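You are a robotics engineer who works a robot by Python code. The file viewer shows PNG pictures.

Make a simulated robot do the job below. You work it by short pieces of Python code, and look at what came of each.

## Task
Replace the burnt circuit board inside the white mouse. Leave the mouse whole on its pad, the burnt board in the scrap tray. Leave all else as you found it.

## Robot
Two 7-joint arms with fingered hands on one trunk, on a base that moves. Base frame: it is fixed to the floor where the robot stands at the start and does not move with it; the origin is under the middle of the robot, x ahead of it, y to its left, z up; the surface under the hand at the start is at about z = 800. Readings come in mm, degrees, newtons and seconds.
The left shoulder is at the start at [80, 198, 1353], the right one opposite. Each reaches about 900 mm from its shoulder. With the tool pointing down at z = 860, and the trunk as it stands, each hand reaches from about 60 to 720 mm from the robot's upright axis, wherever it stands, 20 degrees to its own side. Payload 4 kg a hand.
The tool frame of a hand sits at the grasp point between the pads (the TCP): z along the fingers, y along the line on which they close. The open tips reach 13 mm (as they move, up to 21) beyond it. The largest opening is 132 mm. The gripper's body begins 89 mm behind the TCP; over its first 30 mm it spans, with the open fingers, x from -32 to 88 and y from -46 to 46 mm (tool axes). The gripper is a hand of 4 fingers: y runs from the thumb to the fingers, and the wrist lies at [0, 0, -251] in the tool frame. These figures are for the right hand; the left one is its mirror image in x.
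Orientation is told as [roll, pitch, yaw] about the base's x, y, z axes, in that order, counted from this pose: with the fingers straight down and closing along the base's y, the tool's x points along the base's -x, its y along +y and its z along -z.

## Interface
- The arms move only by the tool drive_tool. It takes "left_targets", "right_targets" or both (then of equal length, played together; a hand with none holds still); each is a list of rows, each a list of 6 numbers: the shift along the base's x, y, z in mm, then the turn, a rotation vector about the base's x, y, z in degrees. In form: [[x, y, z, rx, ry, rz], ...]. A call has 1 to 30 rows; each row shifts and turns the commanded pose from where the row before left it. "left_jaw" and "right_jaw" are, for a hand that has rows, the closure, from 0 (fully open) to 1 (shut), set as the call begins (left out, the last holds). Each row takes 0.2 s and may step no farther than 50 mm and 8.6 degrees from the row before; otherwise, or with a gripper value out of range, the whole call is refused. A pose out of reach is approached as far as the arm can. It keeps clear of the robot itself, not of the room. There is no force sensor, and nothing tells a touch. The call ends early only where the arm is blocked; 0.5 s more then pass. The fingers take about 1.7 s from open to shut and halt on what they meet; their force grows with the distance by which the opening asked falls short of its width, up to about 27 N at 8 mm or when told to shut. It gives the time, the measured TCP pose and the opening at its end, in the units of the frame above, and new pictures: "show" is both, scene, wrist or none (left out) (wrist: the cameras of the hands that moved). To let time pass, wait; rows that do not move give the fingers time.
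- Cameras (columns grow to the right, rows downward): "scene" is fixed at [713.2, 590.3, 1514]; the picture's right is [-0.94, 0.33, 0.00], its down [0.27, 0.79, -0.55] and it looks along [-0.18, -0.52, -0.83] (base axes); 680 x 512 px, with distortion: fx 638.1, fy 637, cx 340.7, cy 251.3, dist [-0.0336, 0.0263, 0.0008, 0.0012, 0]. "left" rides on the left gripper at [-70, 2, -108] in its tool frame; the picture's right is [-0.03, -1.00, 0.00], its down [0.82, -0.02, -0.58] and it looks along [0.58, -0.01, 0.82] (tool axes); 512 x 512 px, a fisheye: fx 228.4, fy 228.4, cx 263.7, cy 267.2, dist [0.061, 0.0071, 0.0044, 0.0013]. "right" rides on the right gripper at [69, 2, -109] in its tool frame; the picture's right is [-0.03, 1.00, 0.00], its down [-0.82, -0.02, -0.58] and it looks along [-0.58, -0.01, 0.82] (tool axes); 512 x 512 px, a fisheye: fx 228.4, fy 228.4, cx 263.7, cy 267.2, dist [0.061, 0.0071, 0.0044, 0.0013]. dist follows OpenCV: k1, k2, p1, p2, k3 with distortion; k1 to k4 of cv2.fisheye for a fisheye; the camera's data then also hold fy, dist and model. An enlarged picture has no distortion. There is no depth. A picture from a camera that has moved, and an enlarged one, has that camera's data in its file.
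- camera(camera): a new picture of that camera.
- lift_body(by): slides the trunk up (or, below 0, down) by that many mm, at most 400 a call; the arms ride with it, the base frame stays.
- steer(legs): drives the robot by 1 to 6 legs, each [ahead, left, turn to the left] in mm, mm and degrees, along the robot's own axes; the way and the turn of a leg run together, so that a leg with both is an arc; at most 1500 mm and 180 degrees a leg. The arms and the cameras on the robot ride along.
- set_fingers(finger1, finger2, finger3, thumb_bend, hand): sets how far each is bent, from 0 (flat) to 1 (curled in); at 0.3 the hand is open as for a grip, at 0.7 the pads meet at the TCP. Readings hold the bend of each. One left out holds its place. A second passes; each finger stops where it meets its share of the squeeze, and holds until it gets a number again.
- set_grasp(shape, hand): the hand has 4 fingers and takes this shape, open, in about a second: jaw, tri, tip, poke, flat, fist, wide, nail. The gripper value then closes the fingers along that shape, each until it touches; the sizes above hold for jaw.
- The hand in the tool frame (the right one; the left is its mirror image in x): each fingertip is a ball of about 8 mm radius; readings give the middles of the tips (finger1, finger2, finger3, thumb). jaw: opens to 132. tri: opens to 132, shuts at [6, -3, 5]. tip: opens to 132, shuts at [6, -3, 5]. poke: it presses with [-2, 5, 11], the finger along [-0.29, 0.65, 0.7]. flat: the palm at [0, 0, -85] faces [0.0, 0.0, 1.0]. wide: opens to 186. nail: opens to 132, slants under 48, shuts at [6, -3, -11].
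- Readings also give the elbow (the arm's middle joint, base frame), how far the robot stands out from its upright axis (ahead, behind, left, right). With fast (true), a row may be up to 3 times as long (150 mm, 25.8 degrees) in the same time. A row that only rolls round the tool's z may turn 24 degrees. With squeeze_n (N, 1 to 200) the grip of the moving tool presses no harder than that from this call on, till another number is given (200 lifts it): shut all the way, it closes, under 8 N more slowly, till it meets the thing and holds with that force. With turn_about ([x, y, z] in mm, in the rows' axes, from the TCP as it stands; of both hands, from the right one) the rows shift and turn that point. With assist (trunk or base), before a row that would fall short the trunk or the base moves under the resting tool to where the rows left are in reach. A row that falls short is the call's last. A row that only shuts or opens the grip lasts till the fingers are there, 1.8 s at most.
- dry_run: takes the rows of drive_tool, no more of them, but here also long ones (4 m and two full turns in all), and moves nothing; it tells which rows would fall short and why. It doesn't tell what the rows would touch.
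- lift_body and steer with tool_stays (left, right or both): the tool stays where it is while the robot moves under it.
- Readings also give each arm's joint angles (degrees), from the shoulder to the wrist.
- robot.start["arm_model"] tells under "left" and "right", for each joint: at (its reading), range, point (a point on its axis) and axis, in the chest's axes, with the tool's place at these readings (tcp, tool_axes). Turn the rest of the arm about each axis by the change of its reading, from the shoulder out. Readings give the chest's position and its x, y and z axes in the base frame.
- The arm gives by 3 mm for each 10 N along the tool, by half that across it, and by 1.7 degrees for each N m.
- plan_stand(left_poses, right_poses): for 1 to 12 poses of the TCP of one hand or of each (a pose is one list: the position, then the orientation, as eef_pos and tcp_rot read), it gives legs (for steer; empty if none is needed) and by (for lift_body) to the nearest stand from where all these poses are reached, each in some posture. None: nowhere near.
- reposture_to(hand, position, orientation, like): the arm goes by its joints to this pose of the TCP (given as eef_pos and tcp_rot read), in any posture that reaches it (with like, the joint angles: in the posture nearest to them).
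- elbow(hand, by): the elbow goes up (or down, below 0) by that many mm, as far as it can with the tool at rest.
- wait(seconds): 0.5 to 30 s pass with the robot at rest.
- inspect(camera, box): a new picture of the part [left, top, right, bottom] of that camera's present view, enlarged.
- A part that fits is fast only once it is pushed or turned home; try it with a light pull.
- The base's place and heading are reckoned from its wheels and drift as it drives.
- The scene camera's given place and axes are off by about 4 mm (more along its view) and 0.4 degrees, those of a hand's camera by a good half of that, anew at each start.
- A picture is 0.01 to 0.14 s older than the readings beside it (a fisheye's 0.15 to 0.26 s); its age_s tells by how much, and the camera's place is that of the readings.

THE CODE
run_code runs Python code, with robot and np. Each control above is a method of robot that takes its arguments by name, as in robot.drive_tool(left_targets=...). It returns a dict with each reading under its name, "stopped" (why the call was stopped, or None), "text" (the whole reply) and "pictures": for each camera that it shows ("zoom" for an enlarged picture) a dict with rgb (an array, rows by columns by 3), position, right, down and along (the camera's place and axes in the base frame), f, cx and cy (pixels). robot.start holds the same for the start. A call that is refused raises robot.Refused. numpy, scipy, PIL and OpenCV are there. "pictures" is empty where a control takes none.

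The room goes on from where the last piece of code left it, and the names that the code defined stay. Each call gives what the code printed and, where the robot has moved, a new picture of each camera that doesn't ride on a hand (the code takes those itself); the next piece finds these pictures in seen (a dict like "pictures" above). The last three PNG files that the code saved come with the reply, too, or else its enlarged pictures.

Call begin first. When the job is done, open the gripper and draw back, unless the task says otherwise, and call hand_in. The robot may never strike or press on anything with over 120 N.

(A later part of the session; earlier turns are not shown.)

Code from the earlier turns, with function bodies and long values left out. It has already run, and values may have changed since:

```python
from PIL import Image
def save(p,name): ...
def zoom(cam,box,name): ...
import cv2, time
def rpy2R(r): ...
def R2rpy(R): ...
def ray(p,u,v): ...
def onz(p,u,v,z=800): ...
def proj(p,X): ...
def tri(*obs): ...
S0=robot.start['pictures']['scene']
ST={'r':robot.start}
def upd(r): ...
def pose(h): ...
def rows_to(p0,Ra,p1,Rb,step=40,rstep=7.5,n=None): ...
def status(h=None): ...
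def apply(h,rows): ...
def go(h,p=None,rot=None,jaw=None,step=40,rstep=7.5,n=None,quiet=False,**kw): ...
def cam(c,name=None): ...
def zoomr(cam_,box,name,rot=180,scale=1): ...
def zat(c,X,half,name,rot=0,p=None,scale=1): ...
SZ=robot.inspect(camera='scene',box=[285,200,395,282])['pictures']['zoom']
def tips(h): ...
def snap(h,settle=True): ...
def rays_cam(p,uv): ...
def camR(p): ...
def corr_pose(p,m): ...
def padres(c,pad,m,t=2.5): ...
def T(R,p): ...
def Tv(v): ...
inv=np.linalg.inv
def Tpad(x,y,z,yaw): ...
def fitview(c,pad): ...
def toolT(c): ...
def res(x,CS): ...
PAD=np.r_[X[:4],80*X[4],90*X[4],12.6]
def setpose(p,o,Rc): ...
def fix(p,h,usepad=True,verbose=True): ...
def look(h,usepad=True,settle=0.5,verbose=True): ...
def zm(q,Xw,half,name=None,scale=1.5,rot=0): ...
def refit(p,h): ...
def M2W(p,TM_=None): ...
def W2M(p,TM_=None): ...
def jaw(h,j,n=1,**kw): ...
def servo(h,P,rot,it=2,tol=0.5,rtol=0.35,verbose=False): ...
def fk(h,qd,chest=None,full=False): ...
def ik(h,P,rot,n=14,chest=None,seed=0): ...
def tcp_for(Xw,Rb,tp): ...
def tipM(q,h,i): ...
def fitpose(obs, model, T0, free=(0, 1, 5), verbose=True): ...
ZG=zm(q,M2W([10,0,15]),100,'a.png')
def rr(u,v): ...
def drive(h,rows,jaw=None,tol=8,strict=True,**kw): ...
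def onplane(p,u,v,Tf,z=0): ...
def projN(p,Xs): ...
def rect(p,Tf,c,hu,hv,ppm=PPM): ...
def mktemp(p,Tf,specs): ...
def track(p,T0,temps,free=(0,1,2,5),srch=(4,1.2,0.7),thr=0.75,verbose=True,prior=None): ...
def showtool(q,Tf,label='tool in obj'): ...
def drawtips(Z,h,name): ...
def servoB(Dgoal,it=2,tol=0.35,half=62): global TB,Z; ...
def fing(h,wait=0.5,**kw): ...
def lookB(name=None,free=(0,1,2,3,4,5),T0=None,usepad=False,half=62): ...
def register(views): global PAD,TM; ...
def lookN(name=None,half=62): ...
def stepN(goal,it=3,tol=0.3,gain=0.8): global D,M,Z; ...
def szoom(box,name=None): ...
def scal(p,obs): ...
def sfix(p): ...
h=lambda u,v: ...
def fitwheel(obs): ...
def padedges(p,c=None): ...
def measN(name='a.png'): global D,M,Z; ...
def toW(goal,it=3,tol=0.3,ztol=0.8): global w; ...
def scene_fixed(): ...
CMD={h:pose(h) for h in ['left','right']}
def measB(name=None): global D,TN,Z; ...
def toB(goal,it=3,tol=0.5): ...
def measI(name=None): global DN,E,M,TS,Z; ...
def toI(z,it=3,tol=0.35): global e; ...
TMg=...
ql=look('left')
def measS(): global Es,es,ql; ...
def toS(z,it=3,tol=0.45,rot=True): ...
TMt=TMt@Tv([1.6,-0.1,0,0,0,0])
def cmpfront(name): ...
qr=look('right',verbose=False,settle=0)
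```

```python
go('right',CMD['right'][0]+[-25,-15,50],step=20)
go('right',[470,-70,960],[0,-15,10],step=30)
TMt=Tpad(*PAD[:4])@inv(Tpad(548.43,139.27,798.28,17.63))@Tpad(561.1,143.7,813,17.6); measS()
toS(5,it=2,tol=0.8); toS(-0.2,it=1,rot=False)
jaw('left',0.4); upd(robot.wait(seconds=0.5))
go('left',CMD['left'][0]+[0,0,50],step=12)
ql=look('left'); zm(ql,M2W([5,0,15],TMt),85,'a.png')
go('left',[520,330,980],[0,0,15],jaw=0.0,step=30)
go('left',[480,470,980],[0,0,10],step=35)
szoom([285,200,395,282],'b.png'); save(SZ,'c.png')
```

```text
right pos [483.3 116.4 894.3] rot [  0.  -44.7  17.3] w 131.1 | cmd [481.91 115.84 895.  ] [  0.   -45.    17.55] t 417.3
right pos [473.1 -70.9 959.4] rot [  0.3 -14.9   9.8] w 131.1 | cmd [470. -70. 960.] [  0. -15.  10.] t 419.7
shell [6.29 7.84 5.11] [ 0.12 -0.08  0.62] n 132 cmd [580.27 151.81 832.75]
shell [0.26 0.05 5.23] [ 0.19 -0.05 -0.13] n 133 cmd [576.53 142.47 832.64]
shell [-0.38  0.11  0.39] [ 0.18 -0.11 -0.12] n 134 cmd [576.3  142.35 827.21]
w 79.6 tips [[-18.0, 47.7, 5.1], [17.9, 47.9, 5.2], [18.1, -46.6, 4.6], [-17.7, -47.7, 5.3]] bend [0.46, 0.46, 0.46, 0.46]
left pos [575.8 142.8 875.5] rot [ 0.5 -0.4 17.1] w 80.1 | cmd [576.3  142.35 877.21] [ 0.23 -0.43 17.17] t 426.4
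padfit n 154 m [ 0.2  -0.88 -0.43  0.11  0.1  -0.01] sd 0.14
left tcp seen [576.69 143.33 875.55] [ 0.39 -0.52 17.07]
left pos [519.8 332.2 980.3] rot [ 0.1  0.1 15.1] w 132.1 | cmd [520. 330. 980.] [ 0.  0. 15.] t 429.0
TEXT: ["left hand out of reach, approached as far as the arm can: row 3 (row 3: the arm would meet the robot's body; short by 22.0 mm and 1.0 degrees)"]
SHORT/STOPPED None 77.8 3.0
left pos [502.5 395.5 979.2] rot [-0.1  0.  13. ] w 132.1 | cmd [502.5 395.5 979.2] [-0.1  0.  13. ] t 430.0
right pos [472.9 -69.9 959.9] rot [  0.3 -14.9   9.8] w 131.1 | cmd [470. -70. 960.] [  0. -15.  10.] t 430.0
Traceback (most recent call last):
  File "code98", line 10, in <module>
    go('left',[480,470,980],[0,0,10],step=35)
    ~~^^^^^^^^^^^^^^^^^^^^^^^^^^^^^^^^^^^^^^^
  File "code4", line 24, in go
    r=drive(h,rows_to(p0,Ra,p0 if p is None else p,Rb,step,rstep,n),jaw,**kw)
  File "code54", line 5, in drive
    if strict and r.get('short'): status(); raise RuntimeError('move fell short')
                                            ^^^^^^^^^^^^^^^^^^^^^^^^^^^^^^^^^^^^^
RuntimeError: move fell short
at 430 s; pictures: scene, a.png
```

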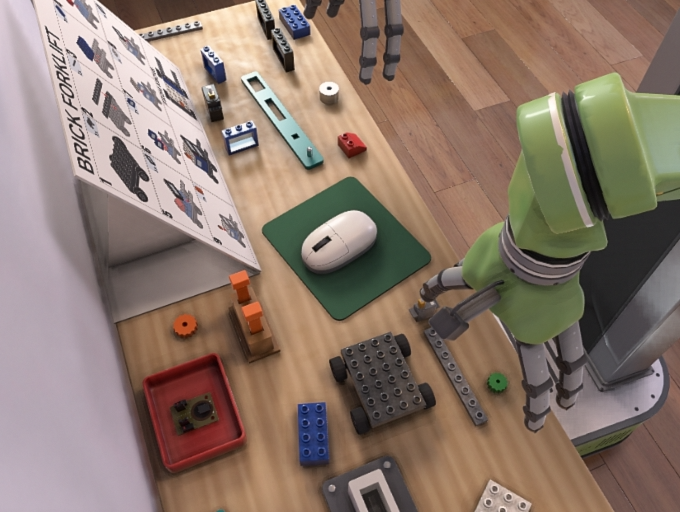

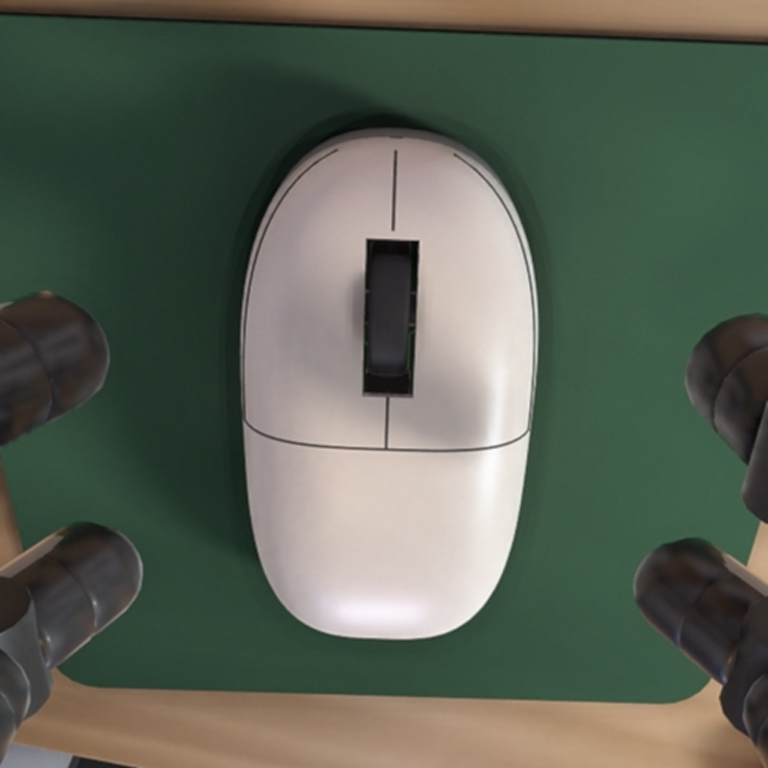

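```python
r=upd(robot.steer(legs=[[-160,0,0]])); CMD={h:pose(h) for h in ['left','right']}; status(); print(r['stopped'])
upd(robot.wait(seconds=2))
S1=cam('scene'); a=cv2.GaussianBlur(S0['rgb'],(3,3),0).astype(int); b=cv2.GaussianBlur(S1['rgb'],(3,3),0).astype(int)
d=np.clip(np.abs(a-b).max(2)*3,0,255).astype(np.uint8)
Image.fromarray(np.hstack([S0['rgb'],np.dstack([d]*3)])).save('a.png')
z=szoom([285,200,395,282]); Image.fromarray(np.hstack([SZ['rgb'],z['rgb']])).save('b.png')
szoom([130,340,290,480],'c.png');
```

```text
left pos [344.9 397.8 978.5] rot [-0.1  0.2 12.8] w 132.1 | cmd [344.9 397.8 978.5] [-0.1  0.2 12.8] t 431.6
right pos [314.6 -67.3 957.6] rot [  0.  -14.7   9.8] w 131.1 | cmd [314.6 -67.3 957.6] [ -0.  -14.7   9.8] t 431.6
None
at 434 s; pictures: scene, a.png, b.png, c.png
```

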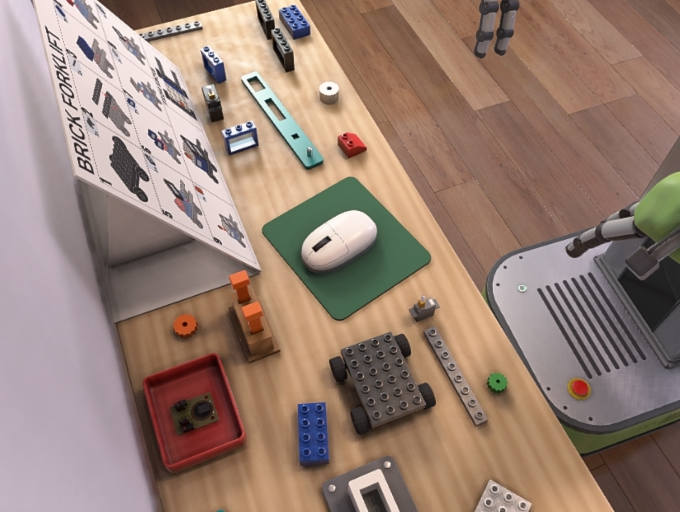

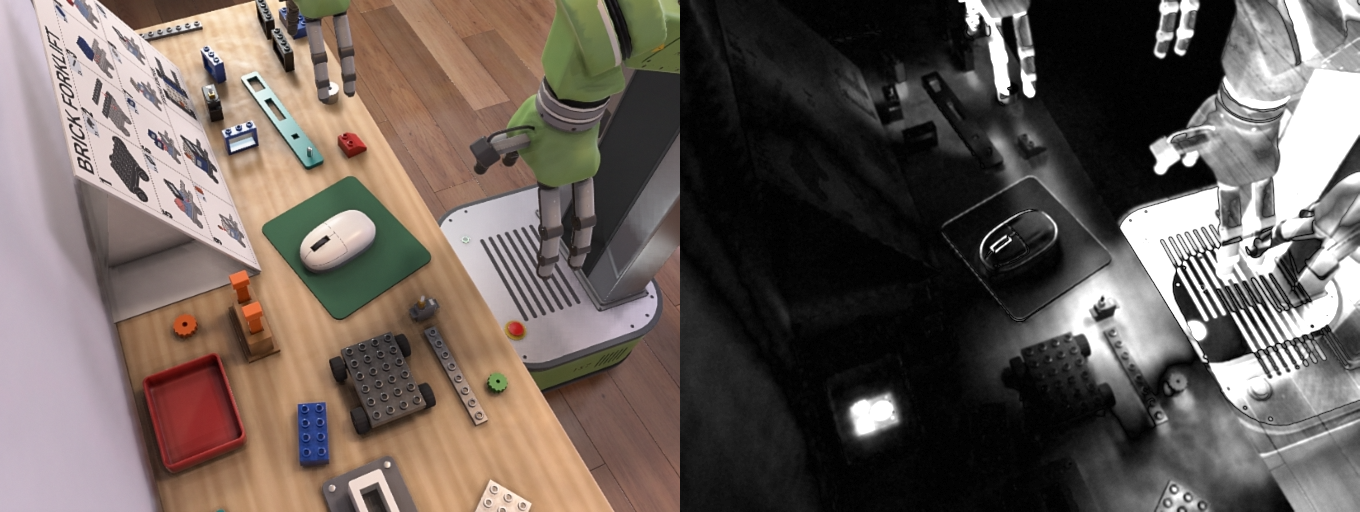

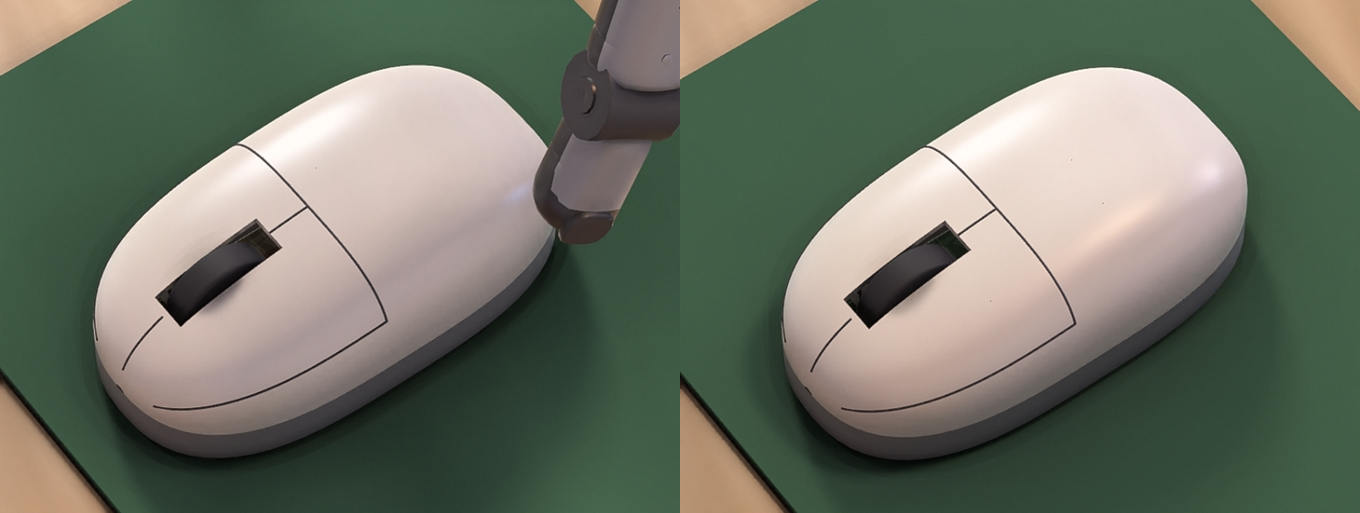

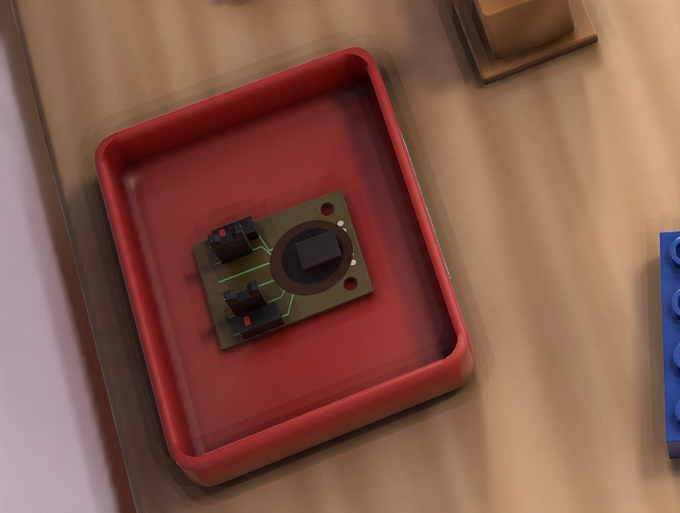

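Request:
hand_in()

```text
Handed in.
```

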